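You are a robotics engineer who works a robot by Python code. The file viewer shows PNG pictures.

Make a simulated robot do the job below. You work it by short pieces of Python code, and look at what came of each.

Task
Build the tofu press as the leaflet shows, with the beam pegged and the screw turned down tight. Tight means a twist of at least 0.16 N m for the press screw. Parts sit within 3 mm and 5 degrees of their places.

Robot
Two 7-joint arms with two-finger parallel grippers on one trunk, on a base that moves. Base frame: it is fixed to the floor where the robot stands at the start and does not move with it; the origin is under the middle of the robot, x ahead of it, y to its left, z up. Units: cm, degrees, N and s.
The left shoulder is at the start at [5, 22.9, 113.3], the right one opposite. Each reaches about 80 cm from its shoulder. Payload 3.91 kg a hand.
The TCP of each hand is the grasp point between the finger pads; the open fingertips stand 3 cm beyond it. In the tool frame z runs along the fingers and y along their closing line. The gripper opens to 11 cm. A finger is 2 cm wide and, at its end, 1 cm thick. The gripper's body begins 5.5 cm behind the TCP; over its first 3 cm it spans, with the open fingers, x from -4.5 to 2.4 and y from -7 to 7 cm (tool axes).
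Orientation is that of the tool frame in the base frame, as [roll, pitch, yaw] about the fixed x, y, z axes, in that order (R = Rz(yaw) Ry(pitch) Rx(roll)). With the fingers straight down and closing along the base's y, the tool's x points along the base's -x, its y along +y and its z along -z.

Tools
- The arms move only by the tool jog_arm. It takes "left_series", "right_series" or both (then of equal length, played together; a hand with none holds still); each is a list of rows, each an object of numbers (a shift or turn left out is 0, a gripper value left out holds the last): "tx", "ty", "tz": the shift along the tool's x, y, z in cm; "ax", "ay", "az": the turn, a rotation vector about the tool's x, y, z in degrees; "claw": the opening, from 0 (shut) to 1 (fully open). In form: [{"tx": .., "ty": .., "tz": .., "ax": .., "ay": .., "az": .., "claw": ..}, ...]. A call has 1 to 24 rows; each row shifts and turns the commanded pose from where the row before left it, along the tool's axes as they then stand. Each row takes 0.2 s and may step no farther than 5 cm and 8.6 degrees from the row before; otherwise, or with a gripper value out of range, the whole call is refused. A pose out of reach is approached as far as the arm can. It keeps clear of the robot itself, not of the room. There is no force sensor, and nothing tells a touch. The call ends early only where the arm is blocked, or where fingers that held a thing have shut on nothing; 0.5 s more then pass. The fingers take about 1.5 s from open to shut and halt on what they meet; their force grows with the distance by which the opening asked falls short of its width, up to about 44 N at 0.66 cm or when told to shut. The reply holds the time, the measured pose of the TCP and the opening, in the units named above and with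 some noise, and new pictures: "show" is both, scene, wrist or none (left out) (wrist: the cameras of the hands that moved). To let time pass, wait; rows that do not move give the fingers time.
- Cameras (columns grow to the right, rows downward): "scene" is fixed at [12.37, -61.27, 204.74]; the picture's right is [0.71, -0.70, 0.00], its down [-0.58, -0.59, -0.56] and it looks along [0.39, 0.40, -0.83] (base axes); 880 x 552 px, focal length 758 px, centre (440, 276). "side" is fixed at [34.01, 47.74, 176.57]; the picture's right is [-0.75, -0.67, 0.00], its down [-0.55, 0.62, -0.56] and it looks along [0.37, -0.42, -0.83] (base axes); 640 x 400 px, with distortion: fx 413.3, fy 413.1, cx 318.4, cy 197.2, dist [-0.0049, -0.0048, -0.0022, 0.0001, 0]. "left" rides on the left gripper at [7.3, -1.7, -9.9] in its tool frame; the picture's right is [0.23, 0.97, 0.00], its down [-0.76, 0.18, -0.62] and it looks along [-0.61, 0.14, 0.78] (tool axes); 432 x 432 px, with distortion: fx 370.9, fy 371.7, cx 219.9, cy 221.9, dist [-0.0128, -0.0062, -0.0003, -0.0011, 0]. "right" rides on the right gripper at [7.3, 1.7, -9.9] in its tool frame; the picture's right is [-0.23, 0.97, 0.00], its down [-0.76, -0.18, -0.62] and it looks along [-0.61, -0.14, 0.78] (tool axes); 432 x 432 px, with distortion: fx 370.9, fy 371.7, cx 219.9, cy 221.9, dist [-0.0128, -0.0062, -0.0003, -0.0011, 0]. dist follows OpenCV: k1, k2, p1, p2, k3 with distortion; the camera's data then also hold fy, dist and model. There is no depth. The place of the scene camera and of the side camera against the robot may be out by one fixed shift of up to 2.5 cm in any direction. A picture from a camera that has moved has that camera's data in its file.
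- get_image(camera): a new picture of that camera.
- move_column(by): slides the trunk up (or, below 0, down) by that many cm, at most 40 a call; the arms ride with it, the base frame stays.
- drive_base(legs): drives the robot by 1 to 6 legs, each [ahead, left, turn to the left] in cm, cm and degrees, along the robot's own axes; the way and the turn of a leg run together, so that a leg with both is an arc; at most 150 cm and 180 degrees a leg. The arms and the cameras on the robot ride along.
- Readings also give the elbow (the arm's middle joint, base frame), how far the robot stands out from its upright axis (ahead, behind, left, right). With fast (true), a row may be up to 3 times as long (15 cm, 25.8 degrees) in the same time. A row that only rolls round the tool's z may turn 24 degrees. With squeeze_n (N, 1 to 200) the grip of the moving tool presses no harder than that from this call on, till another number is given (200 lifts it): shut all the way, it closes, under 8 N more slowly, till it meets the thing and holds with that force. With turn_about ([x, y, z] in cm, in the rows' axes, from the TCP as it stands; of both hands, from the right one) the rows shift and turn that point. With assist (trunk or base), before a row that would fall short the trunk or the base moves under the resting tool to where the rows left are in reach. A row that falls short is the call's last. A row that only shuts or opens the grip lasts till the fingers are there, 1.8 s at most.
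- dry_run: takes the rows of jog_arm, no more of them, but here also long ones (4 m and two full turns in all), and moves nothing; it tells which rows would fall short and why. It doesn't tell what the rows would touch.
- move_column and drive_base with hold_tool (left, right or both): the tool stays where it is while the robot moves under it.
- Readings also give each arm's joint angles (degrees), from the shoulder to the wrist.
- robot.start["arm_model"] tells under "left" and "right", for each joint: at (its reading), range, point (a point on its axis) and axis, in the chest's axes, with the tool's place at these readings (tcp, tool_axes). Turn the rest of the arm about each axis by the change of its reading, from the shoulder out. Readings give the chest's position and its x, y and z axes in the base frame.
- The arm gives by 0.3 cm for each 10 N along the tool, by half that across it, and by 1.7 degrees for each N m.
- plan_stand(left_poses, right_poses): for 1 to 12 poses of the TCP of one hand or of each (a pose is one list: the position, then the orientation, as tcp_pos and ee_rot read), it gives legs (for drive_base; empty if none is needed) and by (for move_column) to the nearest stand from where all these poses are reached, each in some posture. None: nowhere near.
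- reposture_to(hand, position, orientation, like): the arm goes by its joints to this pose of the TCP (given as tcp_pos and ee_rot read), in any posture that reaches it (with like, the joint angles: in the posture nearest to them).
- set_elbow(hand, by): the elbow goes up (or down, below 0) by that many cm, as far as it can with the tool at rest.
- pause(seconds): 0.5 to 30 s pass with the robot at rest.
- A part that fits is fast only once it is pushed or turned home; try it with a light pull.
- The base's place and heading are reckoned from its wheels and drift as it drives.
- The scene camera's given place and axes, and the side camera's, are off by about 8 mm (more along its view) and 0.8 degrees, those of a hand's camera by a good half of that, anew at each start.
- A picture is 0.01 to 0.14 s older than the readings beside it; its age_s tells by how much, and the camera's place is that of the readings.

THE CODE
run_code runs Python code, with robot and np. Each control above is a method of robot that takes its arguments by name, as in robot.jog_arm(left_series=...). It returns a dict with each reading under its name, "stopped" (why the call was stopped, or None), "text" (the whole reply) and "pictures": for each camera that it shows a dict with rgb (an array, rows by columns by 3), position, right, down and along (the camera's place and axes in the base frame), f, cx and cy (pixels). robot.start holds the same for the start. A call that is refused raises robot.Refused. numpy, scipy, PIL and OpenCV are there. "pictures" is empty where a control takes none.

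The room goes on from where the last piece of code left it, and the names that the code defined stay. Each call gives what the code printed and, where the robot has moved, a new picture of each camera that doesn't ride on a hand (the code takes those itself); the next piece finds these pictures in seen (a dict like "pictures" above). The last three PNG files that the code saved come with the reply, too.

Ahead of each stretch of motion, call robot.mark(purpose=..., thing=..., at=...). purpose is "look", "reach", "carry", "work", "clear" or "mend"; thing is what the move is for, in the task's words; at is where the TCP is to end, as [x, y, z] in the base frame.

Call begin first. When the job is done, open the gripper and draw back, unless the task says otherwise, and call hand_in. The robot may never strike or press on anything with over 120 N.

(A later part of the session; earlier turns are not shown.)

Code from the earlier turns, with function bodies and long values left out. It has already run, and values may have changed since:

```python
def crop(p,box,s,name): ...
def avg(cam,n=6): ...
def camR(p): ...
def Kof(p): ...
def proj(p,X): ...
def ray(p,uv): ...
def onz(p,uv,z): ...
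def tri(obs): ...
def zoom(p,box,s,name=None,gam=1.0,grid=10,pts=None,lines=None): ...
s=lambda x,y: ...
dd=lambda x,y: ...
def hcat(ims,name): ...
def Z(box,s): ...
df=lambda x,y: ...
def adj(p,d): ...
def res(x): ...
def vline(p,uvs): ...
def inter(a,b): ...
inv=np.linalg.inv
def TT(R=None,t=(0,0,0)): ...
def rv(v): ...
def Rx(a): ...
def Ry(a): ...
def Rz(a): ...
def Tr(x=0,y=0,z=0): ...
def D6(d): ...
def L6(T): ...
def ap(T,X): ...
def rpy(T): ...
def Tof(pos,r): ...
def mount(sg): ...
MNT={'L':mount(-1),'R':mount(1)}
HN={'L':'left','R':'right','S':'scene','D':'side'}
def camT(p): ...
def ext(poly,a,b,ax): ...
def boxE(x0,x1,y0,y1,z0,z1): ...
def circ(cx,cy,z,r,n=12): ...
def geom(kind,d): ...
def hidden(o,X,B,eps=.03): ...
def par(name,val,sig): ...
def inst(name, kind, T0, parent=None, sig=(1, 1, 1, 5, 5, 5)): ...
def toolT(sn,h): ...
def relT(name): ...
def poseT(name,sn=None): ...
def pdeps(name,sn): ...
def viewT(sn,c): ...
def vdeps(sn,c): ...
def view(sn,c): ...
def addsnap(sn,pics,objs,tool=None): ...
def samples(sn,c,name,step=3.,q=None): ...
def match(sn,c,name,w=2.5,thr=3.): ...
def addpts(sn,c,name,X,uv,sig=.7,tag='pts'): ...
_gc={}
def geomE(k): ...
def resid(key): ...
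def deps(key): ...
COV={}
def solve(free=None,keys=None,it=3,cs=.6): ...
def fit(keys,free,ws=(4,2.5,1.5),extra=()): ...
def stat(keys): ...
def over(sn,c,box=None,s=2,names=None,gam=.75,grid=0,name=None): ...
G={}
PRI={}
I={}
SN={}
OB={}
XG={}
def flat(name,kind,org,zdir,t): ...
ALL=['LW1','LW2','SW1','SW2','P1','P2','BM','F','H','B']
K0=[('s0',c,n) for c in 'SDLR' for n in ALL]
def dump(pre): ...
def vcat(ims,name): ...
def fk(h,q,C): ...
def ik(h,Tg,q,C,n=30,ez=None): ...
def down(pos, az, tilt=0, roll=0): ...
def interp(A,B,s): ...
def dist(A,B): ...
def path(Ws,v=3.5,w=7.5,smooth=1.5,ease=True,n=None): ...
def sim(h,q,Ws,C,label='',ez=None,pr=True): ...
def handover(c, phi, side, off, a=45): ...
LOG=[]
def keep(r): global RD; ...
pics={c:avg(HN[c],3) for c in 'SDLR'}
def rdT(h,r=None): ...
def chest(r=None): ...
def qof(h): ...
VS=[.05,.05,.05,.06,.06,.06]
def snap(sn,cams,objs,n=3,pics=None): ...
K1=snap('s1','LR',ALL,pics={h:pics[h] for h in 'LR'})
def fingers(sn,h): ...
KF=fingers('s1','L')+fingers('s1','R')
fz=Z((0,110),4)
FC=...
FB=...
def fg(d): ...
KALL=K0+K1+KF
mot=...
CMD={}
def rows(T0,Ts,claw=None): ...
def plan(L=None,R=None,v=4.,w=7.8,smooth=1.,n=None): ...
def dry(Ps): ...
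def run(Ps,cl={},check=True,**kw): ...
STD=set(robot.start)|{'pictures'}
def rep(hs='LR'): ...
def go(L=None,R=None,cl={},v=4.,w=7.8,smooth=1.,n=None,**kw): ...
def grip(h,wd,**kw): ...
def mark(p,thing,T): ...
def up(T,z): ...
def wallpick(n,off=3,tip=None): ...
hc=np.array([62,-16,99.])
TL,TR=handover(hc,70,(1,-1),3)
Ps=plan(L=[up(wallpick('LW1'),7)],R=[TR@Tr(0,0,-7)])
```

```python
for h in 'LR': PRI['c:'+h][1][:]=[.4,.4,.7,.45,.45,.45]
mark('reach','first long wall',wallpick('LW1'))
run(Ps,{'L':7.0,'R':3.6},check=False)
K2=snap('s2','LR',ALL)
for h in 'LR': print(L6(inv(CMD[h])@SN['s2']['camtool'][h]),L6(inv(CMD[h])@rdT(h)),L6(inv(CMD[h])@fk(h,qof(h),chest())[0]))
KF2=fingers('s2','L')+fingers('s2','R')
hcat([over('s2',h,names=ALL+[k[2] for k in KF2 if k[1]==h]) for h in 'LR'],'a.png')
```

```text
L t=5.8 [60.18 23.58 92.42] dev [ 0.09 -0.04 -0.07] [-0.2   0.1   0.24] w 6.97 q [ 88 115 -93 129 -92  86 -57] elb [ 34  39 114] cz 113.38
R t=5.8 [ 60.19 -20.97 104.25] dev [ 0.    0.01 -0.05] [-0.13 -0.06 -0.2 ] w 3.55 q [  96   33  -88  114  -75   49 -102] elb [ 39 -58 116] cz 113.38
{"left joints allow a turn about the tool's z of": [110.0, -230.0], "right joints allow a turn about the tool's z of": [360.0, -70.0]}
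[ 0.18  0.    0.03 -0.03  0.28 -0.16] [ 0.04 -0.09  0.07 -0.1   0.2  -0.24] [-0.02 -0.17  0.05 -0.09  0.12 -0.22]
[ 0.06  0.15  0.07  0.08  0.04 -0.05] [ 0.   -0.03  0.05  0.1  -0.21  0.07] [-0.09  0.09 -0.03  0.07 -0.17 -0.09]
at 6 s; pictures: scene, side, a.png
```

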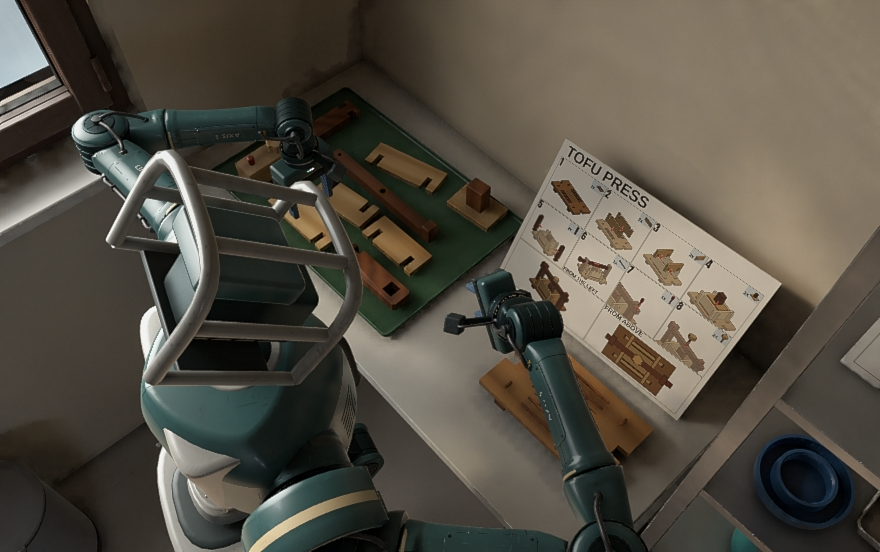

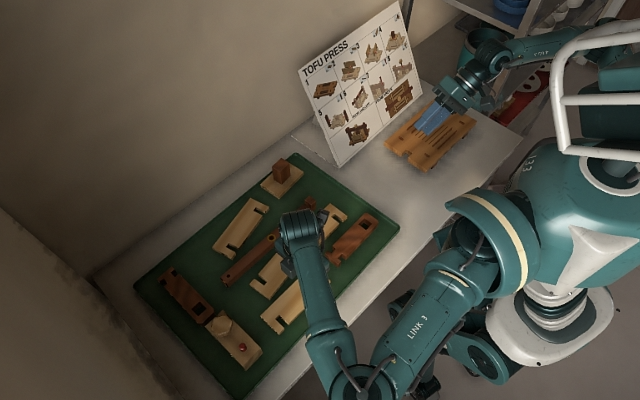

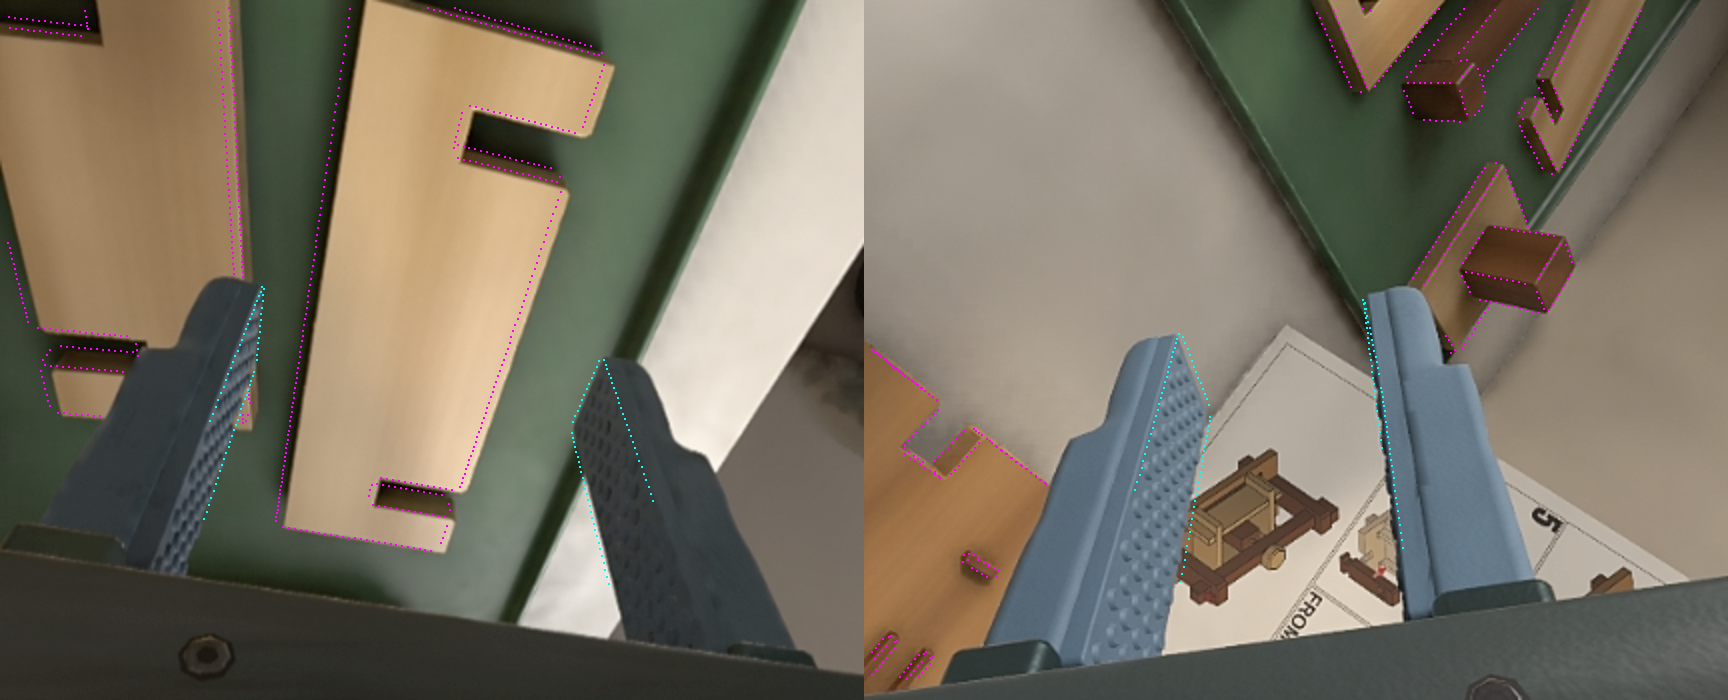

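```python
def lock(K,ws=(9,6,4,2)):
    vs=list({'v:%s:%s'%(k[0],k[1]) for k in K if k[1] in 'LR'}); K=[k for k in K if I[k[2]]['parent'] not in ('L','R')]
    for v in vs: PRI[v][1][:]=[.4]*3+[.15]*3
    fit(K,vs,ws); print({v:G[v].copy() for v in vs})
    for v in vs: PRI[v][1][:]=VS
lock(K2); solve(); KALL+=K2+KF2; fit(KALL,None,(2,1.5,1.2))
dump(('d:','c:','v:','p:tray')); print(stat(K2+KF2))
for n in ALL: T=poseT(n); print(n,T[:3,3],rpy(T),COV['p:'+n][:3])
hcat([over('s2',h,names=ALL+[k[2] for k in KF2 if k[1]==h]) for h in 'LR'],'a.png')
```

```text
{'v:s2:R': array([-0.05,  0.07, -0.15,  0.07,  0.08,  0.09]), 'v:s2:L': array([ 0.14, -0.28, -0.06, -0.02, -0.13,  0.07])}
c:S [-0.44  1.14  1.77  0.19 -0.07  0.08] +- [0.23 0.27 0.24 0.11 0.09 0.07]
c:D [-0.18  1.46  0.21 -0.04  0.09 -0.09] +- [0.24 0.33 0.2  0.17 0.13 0.09]
c:L [ 0.06 -0.18 -0.95  0.4   0.7   0.09] +- [0.02 0.06 0.07 0.08 0.08 0.07]
c:R [ 0.54 -0.23  0.07  0.38 -0.28 -0.36] +- [0.02 0.06 0.07 0.08 0.08 0.07]
d:LW [17.    5.99  1.17  6.1   1.31  3.02] +- [0.04 0.02 0.02 0.02 0.01 0.02]
d:SW [14.02  5.99  1.16  4.61  1.31  3.03] +- [0.04 0.02 0.02 0.01 0.02 0.02]
d:P [ 4.41  2.09 16.13  1.13  2.8   2.   11.85 14.29  2.43  0.5 ] +- [0.02 0.04 0.05 0.06 0.06 0.06 0.06 0.06 0.04 0.04]
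d:BM [ 2.41  2.35 15.3  13.1  14.95  3.82 13.85  0.3   0.45] +- [0.02 0.05 0.2  0.18 0.18 0.05 0.3  0.3  0.3 ]
d:F [ 7.09 10.67  1.2   3.    3.76  6.88] +- [0.05 0.05 0.03 0.05 0.04 0.04]
d:H [12.02  5.05  4.57] +- [0.06 0.06 0.05]
d:B [14.93 25.93  1.59  2.1   2.18  4.62  1.34  0.37  0.45  9.84  8.82  1.58  0.39] +- [0.03 0.05 0.03 0.03 0.03 0.01 0.03 0.02 0.02 0.06 0.03 0.05 0.03]
p:tray [ 0.    0.   -0.39  0.    0.    0.  ] +- [0.   0.   0.09 0.   0.   0.  ]
v:s0:L [ 0.07  0.18  0.05 -0.03  0.04  0.16] +- [0.09 0.11 0.06 0.07 0.07 0.11]
v:s0:R [ 0.16  0.03  0.   -0.    0.    0.18] +- [0.06 0.08 0.05 0.07 0.07 0.1 ]
v:s1:L [-0.02  0.    0.02 -0.    0.01 -0.02] +- [0.04 0.04 0.04 0.05 0.06 0.05]
v:s1:R [ 0.02 -0.02 -0.    0.02 -0.   -0.02] +- [0.04 0.04 0.04 0.06 0.06 0.05]
d:FG [0.99 0.98 2.77 0.05 0.05 0.01] +- [0.01 0.01 0.09 0.01 0.01 0.01]
v:s2:L [ 0.   -0.02 -0.01 -0.   -0.03  0.01] +- [0.04 0.04 0.04 0.06 0.06 0.06]
v:s2:R [ 0.    0.02 -0.03 -0.01  0.01  0.  ] +- [0.04 0.05 0.04 0.05 0.05 0.05]
s2/L/LW1:261,0.13 s2/L/SW2:169,0.17 s2/R/LW2:71,0.12 s2/R/SW1:37,0.10 s2/R/BM:53,0.18 s2/R/F:106,0.10 s2/R/B:72,0.25 s2/L/fgs2L0:37,0.35 s2/L/fgs2L1:46,0.30 s2/R/fgs2R0:40,0.80 s2/R/fgs2R1:52,0.44
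LW1 [62.9  26.57 83.11] [ 90.     0.   -91.17] [0.05 0.06 0.  ]
LW2 [86.37 22.87 83.11] [ 90.     0.   -77.01] [0.07 0.08 0.  ]
SW1 [71.31  8.62 83.11] [ 90.    0.  -90.6] [0.05 0.05 0.  ]
SW2 [65.19 23.94 83.11] [90.    0.   96.06] [0.05 0.06 0.  ]
P1 [60.   14.12 83.61] [90.    0.   -0.29] [0.04 0.06 0.  ]
P2 [87.14 43.2  83.61] [ 90.     0.   -90.48] [0.09 0.13 0.  ]
BM [74.76 19.83 82.61] [ 0.    0.   88.83] [0.06 0.19 0.  ]
F [86.61  4.28 82.61] [0.   0.   4.11] [0.07 0.06 0.  ]
H [62.97 42.64 82.61] [ 0.    0.   -0.39] [0.07 0.09 0.  ]
B [ 64.88 -36.84  85.28] [ 0.    0.   -2.19] [0.06 0.06 0.1 ]
at 6 s; pictures: a.png
```

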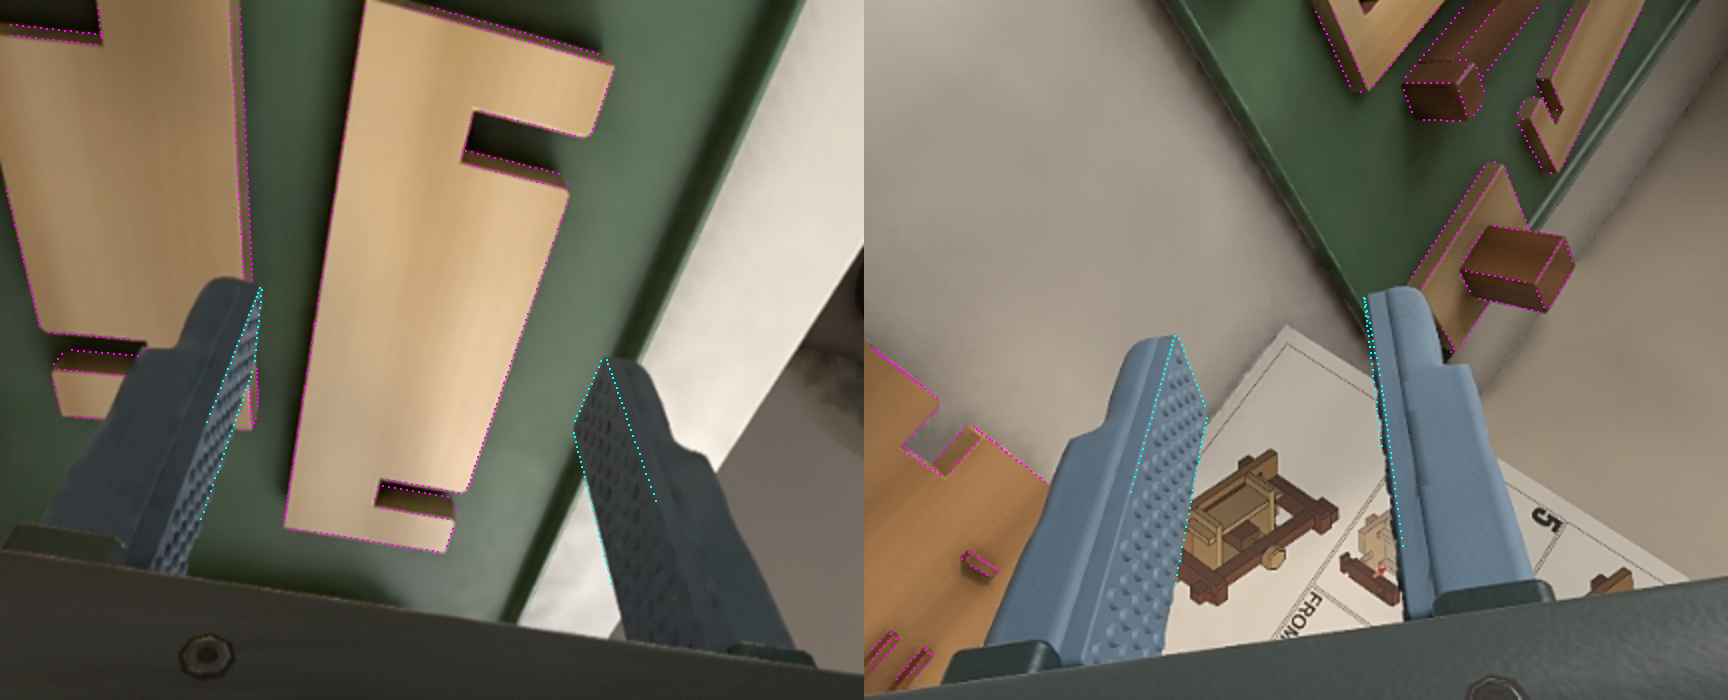

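```python
for n in ('LW1','LW2','SW1','SW2'): I[n]['T0'][2,3]=.6
for n in ('P1','P2'): I[n]['T0'][2,3]=1.07; PRI['p:'+n][1][2]=.04
G['p:tray'][2]-=.09
for k in KF+KF2: PRI['p:'+k[2]][1][1]=.03
solve(); fit(KALL,None,(2,1.2)); dump(('d:','c:L','c:R','p:tray','p:fg'))
def sync(sn,hs):
    for h in hs: CMD[h]=toolT(sn,h)
sync('s2','LR')
Tp=wallpick('LW1',tip=2.9); print(Tp[:3,3],poseT('tray')[2,3])
go(L=[up(Tp,3),Tp],v=2.5)
grip('L',0)
K3=snap('s3','L',ALL)
over('s3','L',s=3,name='a.png')
```

```text
c:L [ 0.05 -0.16 -0.93  0.41  0.72  0.15] +- [0.03 0.06 0.08 0.08 0.09 0.07]
c:R [ 0.55 -0.21  0.07  0.43 -0.33 -0.31] +- [0.03 0.06 0.08 0.08 0.08 0.07]
d:LW [17.    5.99  1.17  6.1   1.31  3.02] +- [0.04 0.02 0.02 0.02 0.01 0.02]
d:SW [14.02  5.99  1.15  4.6   1.31  3.03] +- [0.04 0.02 0.02 0.01 0.02 0.02]
d:P [ 4.41  2.09 16.13  1.13  2.8   2.   11.85 14.29  2.43  0.5 ] +- [0.02 0.04 0.06 0.06 0.06 0.06 0.06 0.06 0.04 0.04]
d:BM [ 2.41  2.38 15.32 13.11 14.96  3.86 13.85  0.3   0.45] +- [0.02 0.05 0.2  0.18 0.18 0.05 0.3  0.3  0.3 ]
d:F [ 7.07 10.68  1.23  3.    3.77  6.92] +- [0.05 0.05 0.03 0.05 0.04 0.04]
d:H [12.03  5.05  4.61] +- [0.06 0.06 0.05]
d:B [14.94 25.94  1.59  2.1   2.18  4.62  1.34  0.38  0.45  9.84  8.83  1.58  0.39] +- [0.03 0.06 0.03 0.03 0.03 0.01 0.03 0.02 0.02 0.06 0.03 0.05 0.03]
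p:tray [ 0.    0.   -0.48  0.    0.    0.  ] +- [0.  0.  0.1 0.  0.  0. ]
d:FG [ 0.99  0.99  2.74  0.03  0.03 -0.01] +- [0.01 0.01 0.1  0.02 0.02 0.01]
p:fgs1L0 [ 0.   -0.02  0.    0.    0.    0.  ] +- [0.   0.02 0.   0.   0.   0.  ]
p:fgs1L1 [0.   0.01 0.   0.   0.   0.  ] +- [0.   0.02 0.   0.   0.   0.  ]
p:fgs1R0 [0.   0.03 0.   0.   0.   0.  ] +- [0.   0.02 0.   0.   0.   0.  ]
p:fgs1R1 [0.   0.02 0.   0.   0.   0.  ] +- [0.   0.02 0.   0.   0.   0.  ]
p:fgs2L0 [0.   0.02 0.   0.   0.   0.  ] +- [0.   0.02 0.   0.   0.   0.  ]
p:fgs2L1 [ 0.   -0.02  0.    0.    0.    0.  ] +- [0.   0.02 0.   0.   0.   0.  ]
p:fgs2R0 [ 0.   -0.02  0.    0.    0.    0.  ] +- [0.   0.02 0.   0.   0.   0.  ]
p:fgs2R1 [ 0.   -0.03  0.    0.    0.    0.  ] +- [0.   0.02 0.   0.   0.   0.  ]
[59.85 23.64 85.62] 82.52153234546422
L t=7.2 [59.78 23.63 85.71] dev [-0.07 -0.01  0.09] [-0.1   0.    0.11] w 6.97 q [  84  112 -104  127 -100   73  -55] elb [ 35  39 114] cz 113.35
{"left joints allow a turn about the tool's z of": [110.0, -230.0]}
L t=8.1 [59.77 23.62 85.71] dev [-0.08 -0.02  0.09] [ 0.39 -0.31 -0.09] w 5.9 q [  84  113 -104  127 -101   73  -55] elb [ 35  39 114] cz 113.34
{"left joints allow a turn about the tool's z of": [110.0, -230.0]}
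at 8 s; pictures: scene, side, a.png
```

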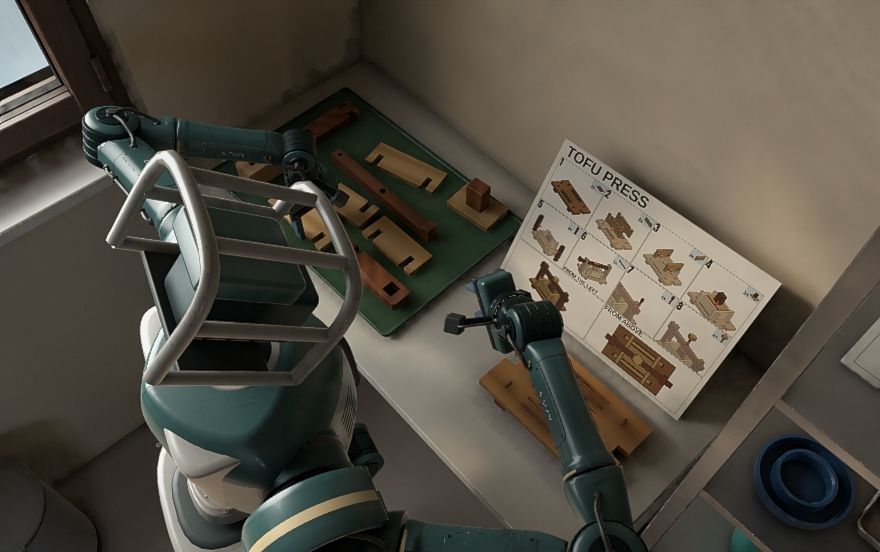

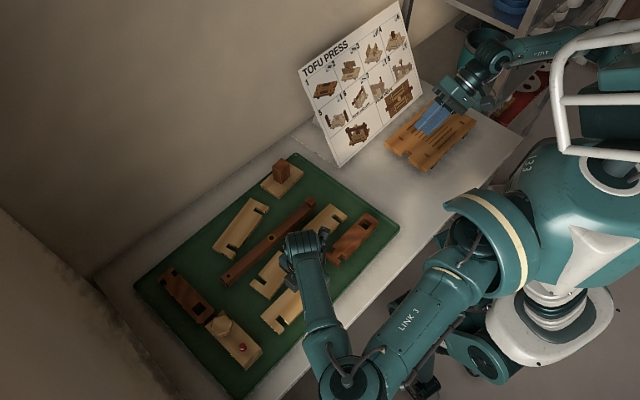

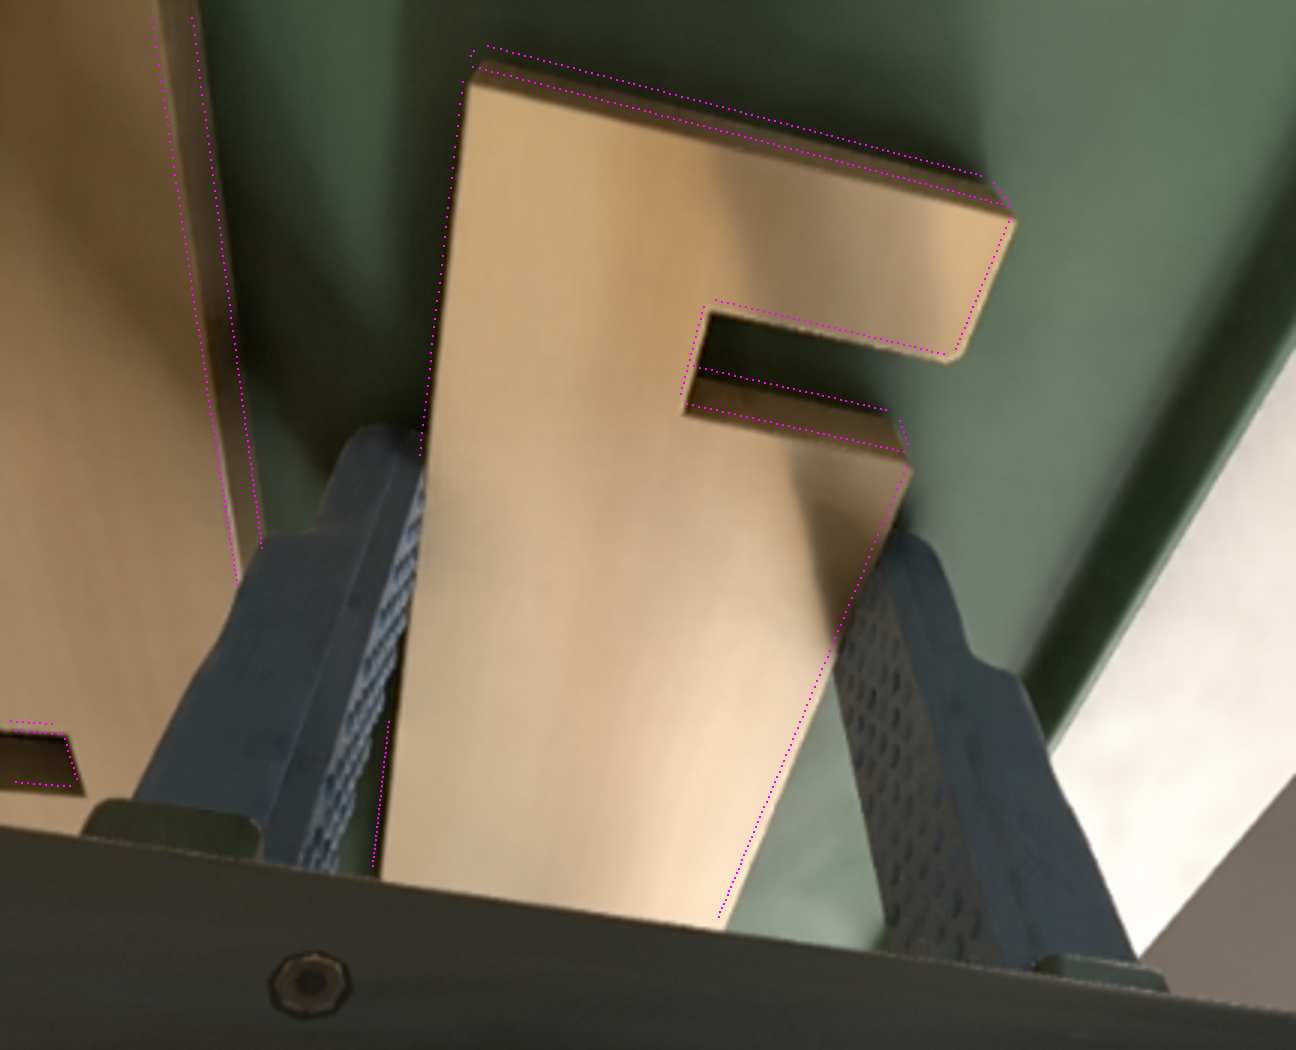

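```python
col=r'''
def gboxes(h,w):
    cy=-1.7 if h=='L' else 1.7; a=w/2
    return {'fing':[(-1,1,a,a+1,.4,2.85),(-1,1,-a-1,-a,.4,2.85),(-1,1,a,a+1.6,-5.5,.4),(-1,1,-a-1.6,-a,-5.5,.4)],
     'body':[(-4.5,2.4,-7,7,-8.5,-5.5),(-7,4.5,-5,5,-14,-8.5),(-4.5,2.4,-7,7,-11,-8.5),(-5,5,-5,5,-24,-14)],'cam':[(5.3,10.5,cy-2.6,cy+2.6,-13.5,-8)]}
def bpts(B,st=.7):
    P=[]
    for b in B:
        ax=[np.linspace(b[2*i],b[2*i+1],max(2,int((b[2*i+1]-b[2*i])/st)+1)) for i in range(3)]; g=np.stack(np.meshgrid(*ax,indexing='ij'),-1); m=np.ones(g.shape[:3],bool); m[1:-1,1:-1,1:-1]=False; P.append(g[m])
    return np.concatenate(P)
def sdf(P,B):
    B=np.array(B,float); c=(B[:,0::2]+B[:,1::2])/2; e=(B[:,1::2]-B[:,0::2])/2; d=np.abs(P[:,None]-c)-e
    return (np.linalg.norm(np.maximum(d,0),axis=2)+np.minimum(d.max(2),0)).min()
def room():
    z=poseT('tray')[2,3]
    return {'table':(np.eye(4),[(45,101,-58.5,57,75,z-.3)]),'tray':(np.eye(4),[(53,91,-5.5,50,80,z),(53,53.8,-5.5,50,80,z+1.1),(90,91,-5.5,50,80,z+1.1),(53,91,-5.5,-4.5,80,z+1.1),(53,91,49,50,80,z+1.1)]),
     'leaflet':(Tr(77.6,-30.8,82.4)@Ry(30),[(0,3,-21,21,0,30)]),'shelf':(np.eye(4),[(56,100,-120,-58.5,0,200)]),'walls':(np.eye(4),[(97.5,120,-100,100,0,200),(0,120,56,80,0,200),(0,54,52,60,87,93)])}
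def obox(n): k=I[n]['kind']; return geom(k,G['d:'+k])[1]
def clear(Ps,wd={},held={},objs=None,lim=2.5):
    env=room()
    for n in (WORLD if objs is None else objs): env[n]=(poseT(n),obox(n))
    parts={}
    for h in 'LR':
        parts[h]={k:(np.eye(4),B) for k,B in gboxes(h,wd.get(h,RD[HN[h]+'_width'])).items()}
        if h in held: parts[h]['held']=(relT(held[h]),obox(held[h]))
    pts={h:{k:ap(T,bpts(B,1.5 if k in('body','cam') else .5)) for k,(T,B) in parts[h].items()} for h in Ps}; out={}
    for i in range(len(next(iter(Ps.values())))):
        TT_={h:(Ps[h][i] if h in Ps else CMD[h]) for h in 'LR'}
        for h in Ps:
            o='R' if h=='L' else 'L'; e=dict(env); e.update({o+k:(TT_[o]@T,B) for k,(T,B) in parts[o].items()})
            for k,P in pts[h].items():
                for n,(T,B) in e.items():
                    d=sdf(ap(inv(T)@TT_[h],P),B); key=h+k+'-'+n
                    if d<out.get(key,(lim,))[0]: out[key]=(round(float(d),2),i)
    print('rows',i+1,'close:',out)
def hold(n,h,T=None,sig=(.3,.1,.3,1,2,1),src=None):
    global HC; HC+=1; m='%s_%s%d'%(n.split('_')[0],h,HC); inst(m,I[n]['kind'],inv(CMD[h] if T is None else T)@(poseT(n) if src is None else src),h,sig); return m
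'''
open('col.py','w').write(col); exec(col); HC=0
STD|={"left joints allow a turn about the tool's z of","right joints allow a turn about the tool's z of"}
WORLD=[n for n in ALL if n!='LW1']; hl=hold('LW1','L')
Ps=plan(L=[up(CMD['L'],6),TL]); clear(Ps,held={'L':hl})
mark('carry','first long wall',TL); run(Ps)
K4=snap('s4','LR',WORLD+[hl])
hcat([over('s4',h) for h in 'LR'],'a.png')
```

```text
rows 15 close: {'Lfing-table': (1.44, 0), 'Lfing-tray': (1.14, 0), 'Lfing-SW2': (1.31, 0), 'Lheld-table': (1.2, 0), 'Lheld-tray': (0.9, 0), 'Lheld-SW2': (1.47, 0)}
L t=11.6 [ 65.94 -13.54  98.67] dev [-0.22 -0.2  -0.01] [ 0.06 -0.13 -0.2 ] w 5.9 q [ 89  62 -91 114 -59  55  41] elb [ 59  27 113] cz 113.41
at 12 s; pictures: scene, side, a.png
```

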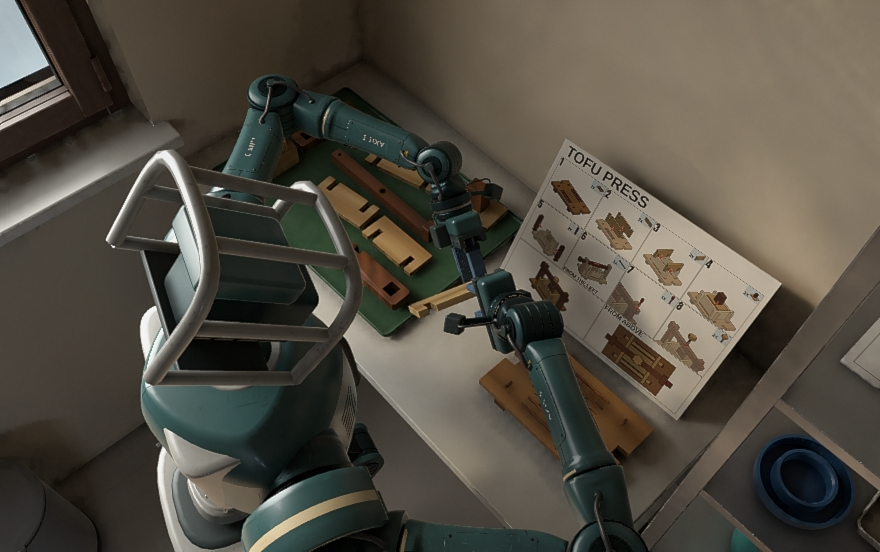

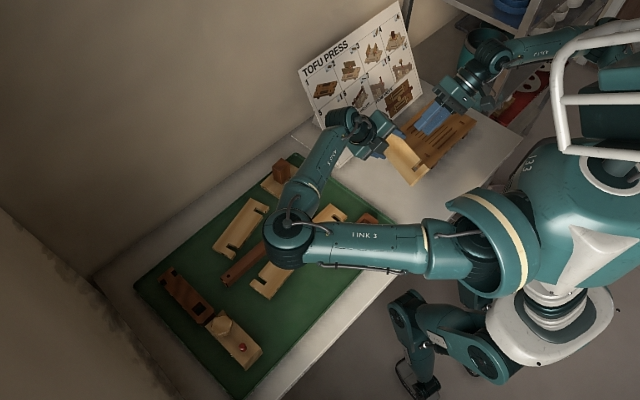

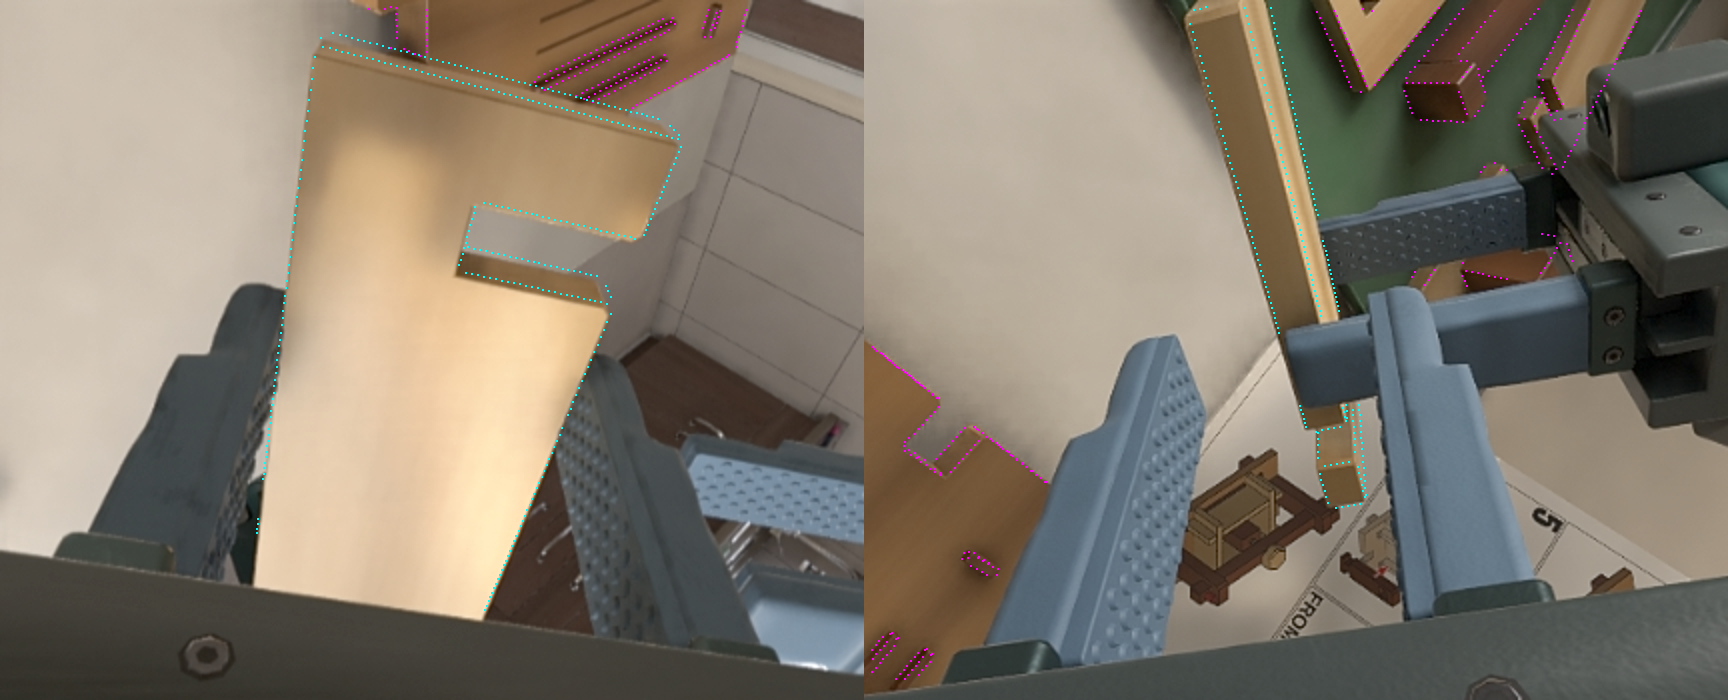

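```python
K4=[k for k in K4 if k[2] in ('B','SW1','BM',hl)]
def local(K,names,ws=(7,4,2.5,1.5)):
    fr=['p:'+n for n in names]+list({'v:%s:%s'%(k[0],h) for k in K for h in 'LR'})
    fit(K,fr,ws)
local(K4,[hl]); KALL+=K4; fit(KALL,None,(1.5,1.2))
dump(('d:LW','d:B','d:FG','c:L','c:R','v:s4','p:'+hl,'p:tray')); print(stat(K4)); print(relT(hl)); T=poseT('B'); print(T[:3,3],rpy(T))
hcat([over('s4',h) for h in 'LR'],'a.png')
```

```text
c:L [ 0.05 -0.17 -0.93  0.44  0.69  0.17] +- [0.03 0.04 0.05 0.07 0.07 0.06]
c:R [ 0.57 -0.22  0.04  0.43 -0.38 -0.27] +- [0.02 0.04 0.05 0.07 0.07 0.06]
d:LW [17.01  5.99  1.16  6.09  1.32  3.01] +- [0.03 0.01 0.01 0.01 0.01 0.01]
d:BM [ 2.4   2.39 15.3  13.1  14.95  3.89 13.85  0.3   0.45] +- [0.02 0.04 0.2  0.18 0.18 0.04 0.3  0.3  0.3 ]
d:B [14.91 25.91  1.6   2.09  2.16  4.61  1.35  0.35  0.46  9.84  8.82  1.57  0.39] +- [0.03 0.05 0.03 0.02 0.02 0.01 0.02 0.02 0.02 0.05 0.02 0.04 0.03]
p:tray [ 0.    0.   -0.47  0.    0.    0.  ] +- [0.   0.   0.06 0.   0.   0.  ]
d:FG [ 1.    0.99  2.77  0.04  0.04 -0.01] +- [0.01 0.01 0.06 0.02 0.02 0.01]
p:LW1_L1 [-0.12  0.03  0.04  0.03  0.16 -0.48] +- [0.03 0.02 0.05 0.13 0.1  0.09]
v:s4:L [ 0.01 -0.02  0.03  0.01  0.01  0.  ] +- [0.04 0.04 0.04 0.05 0.06 0.06]
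v:s4:R [ 0.    0.01 -0.01 -0.   -0.01  0.03] +- [0.03 0.04 0.03 0.05 0.05 0.05]
s4/L/B:149,0.22 s4/L/LW1_L1:259,0.19 s4/R/SW1:37,0.09 s4/R/BM:54,0.18 s4/R/B:69,0.28 s4/R/LW1_L1:167,0.09
[[ 1.   -0.    0.01 -3.12]
 [-0.01  0.    1.   -2.97]
 [-0.   -1.    0.    2.54]
 [ 0.    0.    0.    1.  ]]
[ 64.81 -36.82  85.31] [ 0.    0.   -2.28]
at 12 s; pictures: a.png
```

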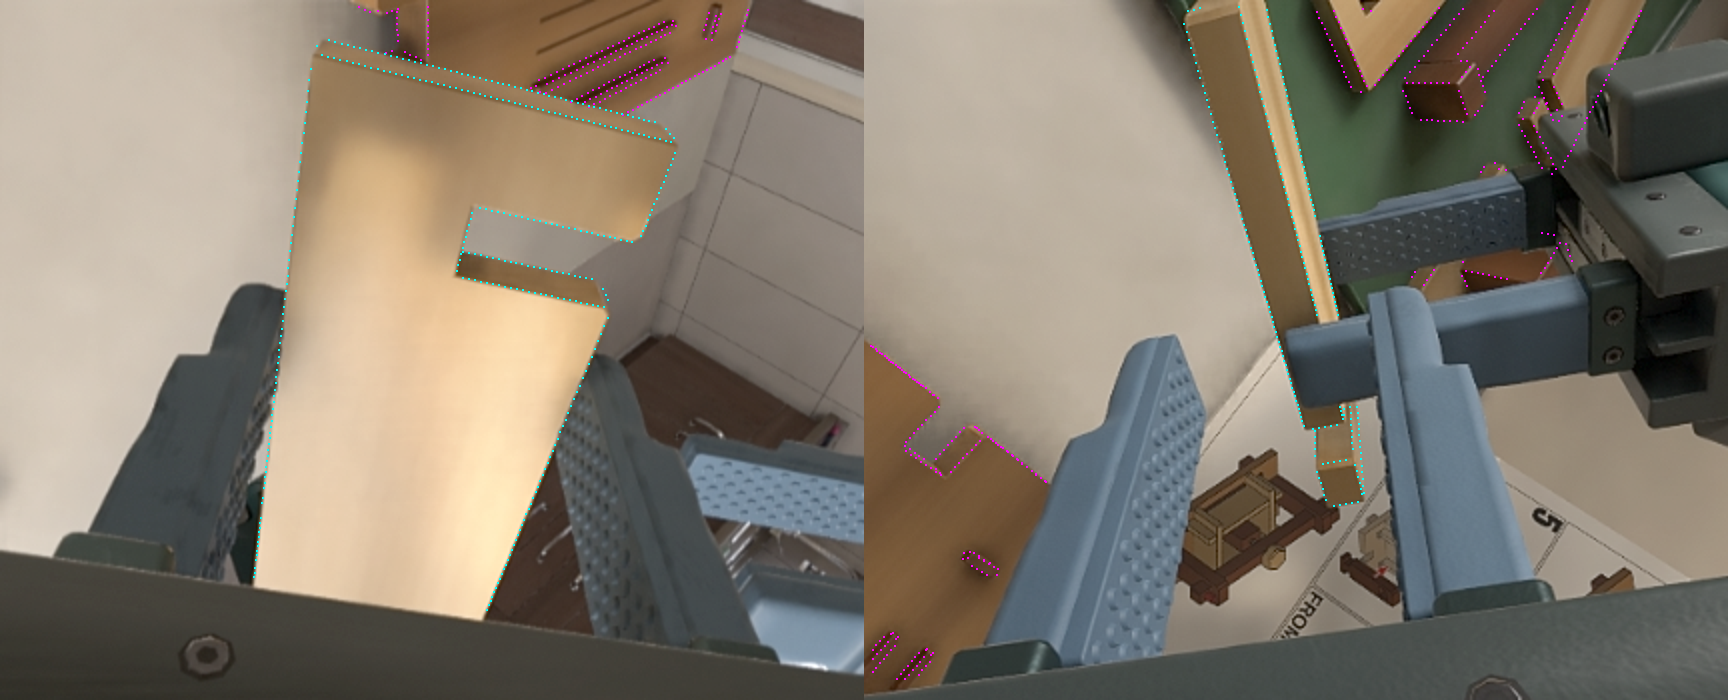

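```python
def takepose(n,sn,back=0.):
    T=poseT(n,sn); lw=I[n]['kind']=='LW'; z=-T[:3,2] if lw else T[:3,2]; x=T[:3,0]*np.sign(T[:3,0]@CMD['R'][:3,0])
    return TT(np.c_[x,np.cross(z,x),z],ap(T,[0,0,6 if lw else 0])-back*z)
sync('s4','LR'); Tg=takepose(hl,'s4')
Ps=plan(R=[Tg],v=2.5); clear(Ps,held={'L':hl})
mark('reach','first long wall',Tg); run(Ps); grip('R',0)
hr=hold('LW1','R',src=poseT(hl,'s4'),sig=(.2,.1,.2,1,.5,1))
K5=snap('s5','LR',WORLD+[hr]); K5=[k for k in K5 if k[2] in ('B',hr)]
local(K5,[hr]); dump(('v:s5','p:'+hr)); print(stat(K5)); rep()
hcat([over('s5',h) for h in 'LR'],'a.png')
```

```text
rows 5 close: {'Rfing-Lfing': (1.02, 2), 'Rfing-Lheld': (1.11, 2), 'Rbody-Lbody': (1.82, 4)}
R t=13.1 [ 61.88 -16.15  99.06] dev [ 0.12 -0.02  0.08] [ 0.4   0.02 -0.17] w 3.55 q [ 91  24 -93 110 -85  42 -97] elb [ 43 -55 114] cz 113.41
R t=14.0 [ 61.9  -16.16  99.02] dev [ 0.14 -0.03  0.04] [0.33 0.15 0.23] w 1.13 q [ 91  24 -93 109 -84  42 -98] elb [ 43 -55 114] cz 113.41
p:LW1_R2 [-0.11  0.    0.05  0.03 -0.34  0.06] +- [0.01 0.01 0.03 0.08 0.09 0.07]
v:s5:L [ 0.09  0.01 -0.01  0.01 -0.04 -0.03] +- [0.02 0.02 0.03 0.05 0.05 0.05]
v:s5:R [ 0.14 -0.05 -0.04  0.05 -0.04  0.01] +- [0.02 0.03 0.03 0.06 0.05 0.05]
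s5/L/B:147,0.18 s5/L/LW1_R2:247,0.21 s5/R/B:49,0.21 s5/R/LW1_R2:138,0.10
L t=14.0 [ 65.96 -13.54  98.67] dev [-0.04 -0.06  0.01] [-0.01 -0.02 -0.22] w 5.9 q [ 89  62 -91 114 -59  55  41] elb [ 59  27 113] cz 113.41
R t=14.0 [ 61.9  -16.16  99.02] dev [ 0.14 -0.03  0.04] [0.33 0.15 0.23] w 1.13 q [ 91  24 -93 109 -84  42 -98] elb [ 43 -55 114] cz 113.41
at 14 s; pictures: scene, side, a.png
```

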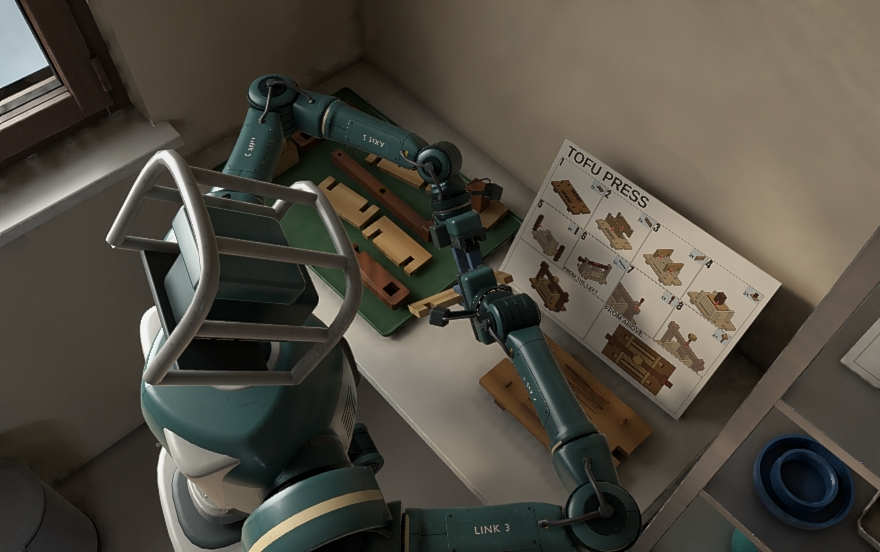

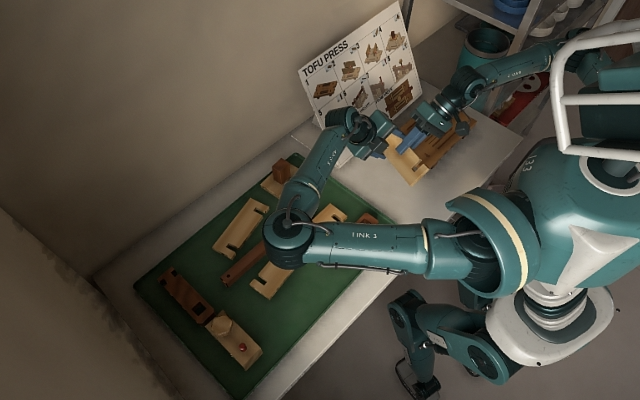

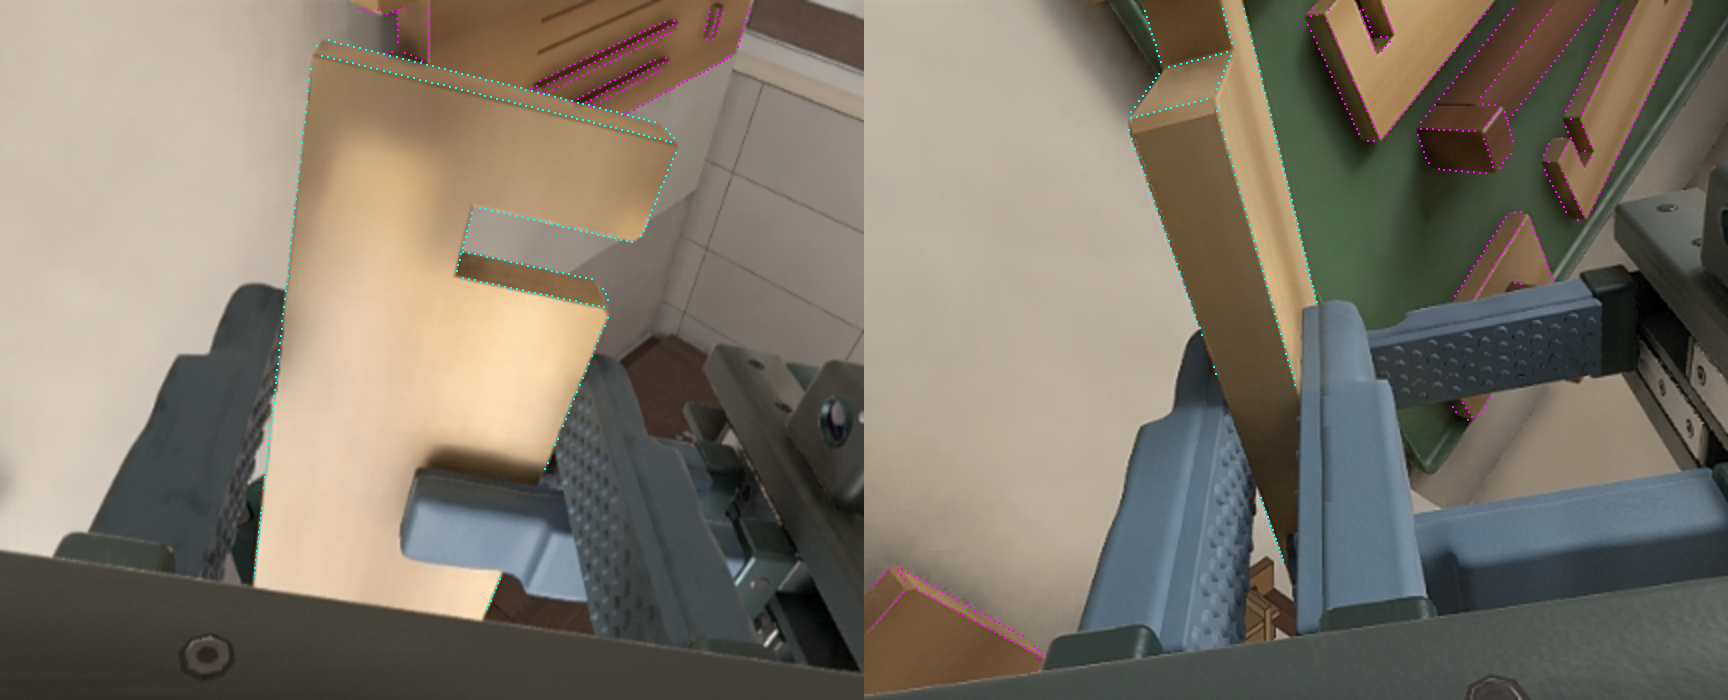

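```python
_geom0=geom
def geom(kind,d):
    if kind in('LW','SW'):
        L,H,T,sc,sw,sd,c=d; a,b=sc-sw/2,sc+sw/2; h=H-sd; t=T/2
        E=ext([(-L/2,0),(L/2,0),(L/2,H),(b+c,H),(b,H-c),(b,h),(a,h),(a,H-c),(a-c,H),(-a+c,H),(-a,H-c),(-a,h),(-b,h),(-b,H-c),(-b-c,H),(-L/2,H)],-t,t,1)
        B=[(-L/2,L/2,-t,t,0,h)]
        for e in(0,c/2,c): B+=[(-L/2,-b-e,-t,t,0,H-c+e),(-a+e,a-e,-t,t,0,H-c+e),(b+e,L/2,-t,t,0,H-c+e)]
        return np.array(E),np.array(B,float)
    if kind in XG: E,B=XG[kind](d); return np.array(E,float),np.array(B,float)
    return _geom0(kind,d)
for k,v in (('d:LW',[17,6,1.2,6.1,1.3,3,.2]),('d:SW',[14,6,1.2,4.6,1.3,3,.2])): g=np.r_[G[k],.2]; par(k,v,.1); G[k]=g
_gc.clear(); K5+=[('s5','R',n) for n in ('SW1','BM','LW2')]; KALL+=K5; fit(KALL,None,(2,1.5,1.2))
dump(('d:LW','d:SW','d:B','d:FG','c:L','c:R','v:s4','v:s5','p:'+hr,'p:tray')); print(stat(K5)); T=poseT('B'); print(T[:3,3],rpy(T))
def placepose(n,Tpart):
    # the part is symmetric under a half turn about its own z: take the nearer one
    c=[Tpart@Rz(a)@inv(relT(n)) for a in (0,180)]; return c
def pickby(c,az): return max(c,key=lambda T:T[:2,0]@[np.cos(np.radians(az)),np.sin(np.radians(az))])
Tpl=pickby(placepose(hr,poseT('B')@Tr(4.6,0,0)@Rz(90)),88); print(Tpl[:3,3],rpy(Tpl))
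mark('carry','first long wall',Tpl)
grip('L',7.2)
Lh=up(wallpick('LW2',tip=2.8),6)
Pl=path([CMD['L'],CMD['L']@Tr(0,0,-4),Lh],4,7.8,1); n=len(Pl)
Ps={'L':Pl,'R':[CMD['R']]*2+path([CMD['R'],up(Tpl,4),up(Tpl,2)],4,7.8,1,n=n-2)}
print(len(path([CMD['R'],up(Tpl,4),up(Tpl,2)],4,7.8,1)),n); clear(Ps,held={'R':hr}); print(dry(Ps))
```

```text
c:L [ 0.05 -0.22 -0.96  0.38  0.72  0.13] +- [0.02 0.04 0.04 0.06 0.07 0.06]
c:R [ 0.57 -0.26  0.    0.35 -0.37 -0.32] +- [0.02 0.03 0.04 0.06 0.06 0.06]
d:LW [16.98  5.97  1.16  6.08  1.32  3.01  0.15] +- [0.03 0.01 0.01 0.01 0.01 0.01 0.01]
d:SW [14.    5.98  1.16  4.6   1.3   3.02  0.17] +- [0.03 0.01 0.02 0.01 0.02 0.02 0.03]
d:BM [ 2.4   2.39 15.29 13.1  14.94  3.89 13.85  0.3   0.45] +- [0.02 0.04 0.19 0.18 0.18 0.04 0.3  0.3  0.3 ]
d:B [14.91 25.92  1.61  2.11  2.19  4.61  1.36  0.34  0.46  9.84  8.82  1.57  0.39] +- [0.03 0.04 0.02 0.02 0.02 0.01 0.02 0.02 0.01 0.05 0.02 0.04 0.03]
p:tray [ 0.    0.   -0.44  0.    0.    0.  ] +- [0.   0.   0.05 0.   0.   0.  ]
d:FG [ 1.    1.    2.83  0.06  0.07 -0.01] +- [0.01 0.01 0.05 0.01 0.02 0.01]
v:s4:L [0.01 0.   0.02 0.01 0.   0.  ] +- [0.03 0.03 0.03 0.05 0.05 0.06]
v:s4:R [ 0.    0.03 -0.01 -0.01 -0.01  0.01] +- [0.03 0.03 0.03 0.05 0.05 0.05]
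p:LW1_R2 [-0.08  0.01  0.03  0.05 -0.31  0.03] +- [0.02 0.02 0.05 0.1  0.1  0.09]
v:s5:L [ 0.05  0.   -0.01 -0.01 -0.   -0.03] +- [0.03 0.03 0.03 0.05 0.05 0.06]
v:s5:R [ 0.09 -0.04 -0.02  0.03 -0.02  0.02] +- [0.03 0.03 0.03 0.04 0.05 0.05]
s5/L/B:146,0.16 s5/L/LW1_R2:242,0.22 s5/R/B:49,0.17 s5/R/LW1_R2:146,0.09 s5/R/SW1:72,0.09 s5/R/BM:77,0.13 s5/R/LW2:90,0.07
[ 64.83 -36.82  85.33] [ 0.    0.   -2.25]
[ 69.41 -36.95  91.36] [179.95  -0.31  87.78]
L t=14.5 [ 65.96 -13.54  98.68] dev [-0.04 -0.06  0.02] [ 0.21  0.   -0.02] w 7.17 q [ 89  62 -91 114 -59  55  41] elb [ 59  27 113] cz 113.41
14 13
rows 13 close: {'Lfing-Rfing': (1.06, 0), 'Lfing-Rheld': (0.58, 0), 'Lbody-Rbody': (2.48, 0), 'Rfing-Lfing': (1.06, 0), 'Rbody-Lbody': (2.47, 0), 'Rheld-Lfing': (0.58, 0), 'Rheld-B': (1.55, 12)}
every row is in reach
at 15 s; pictures: scene, side
```

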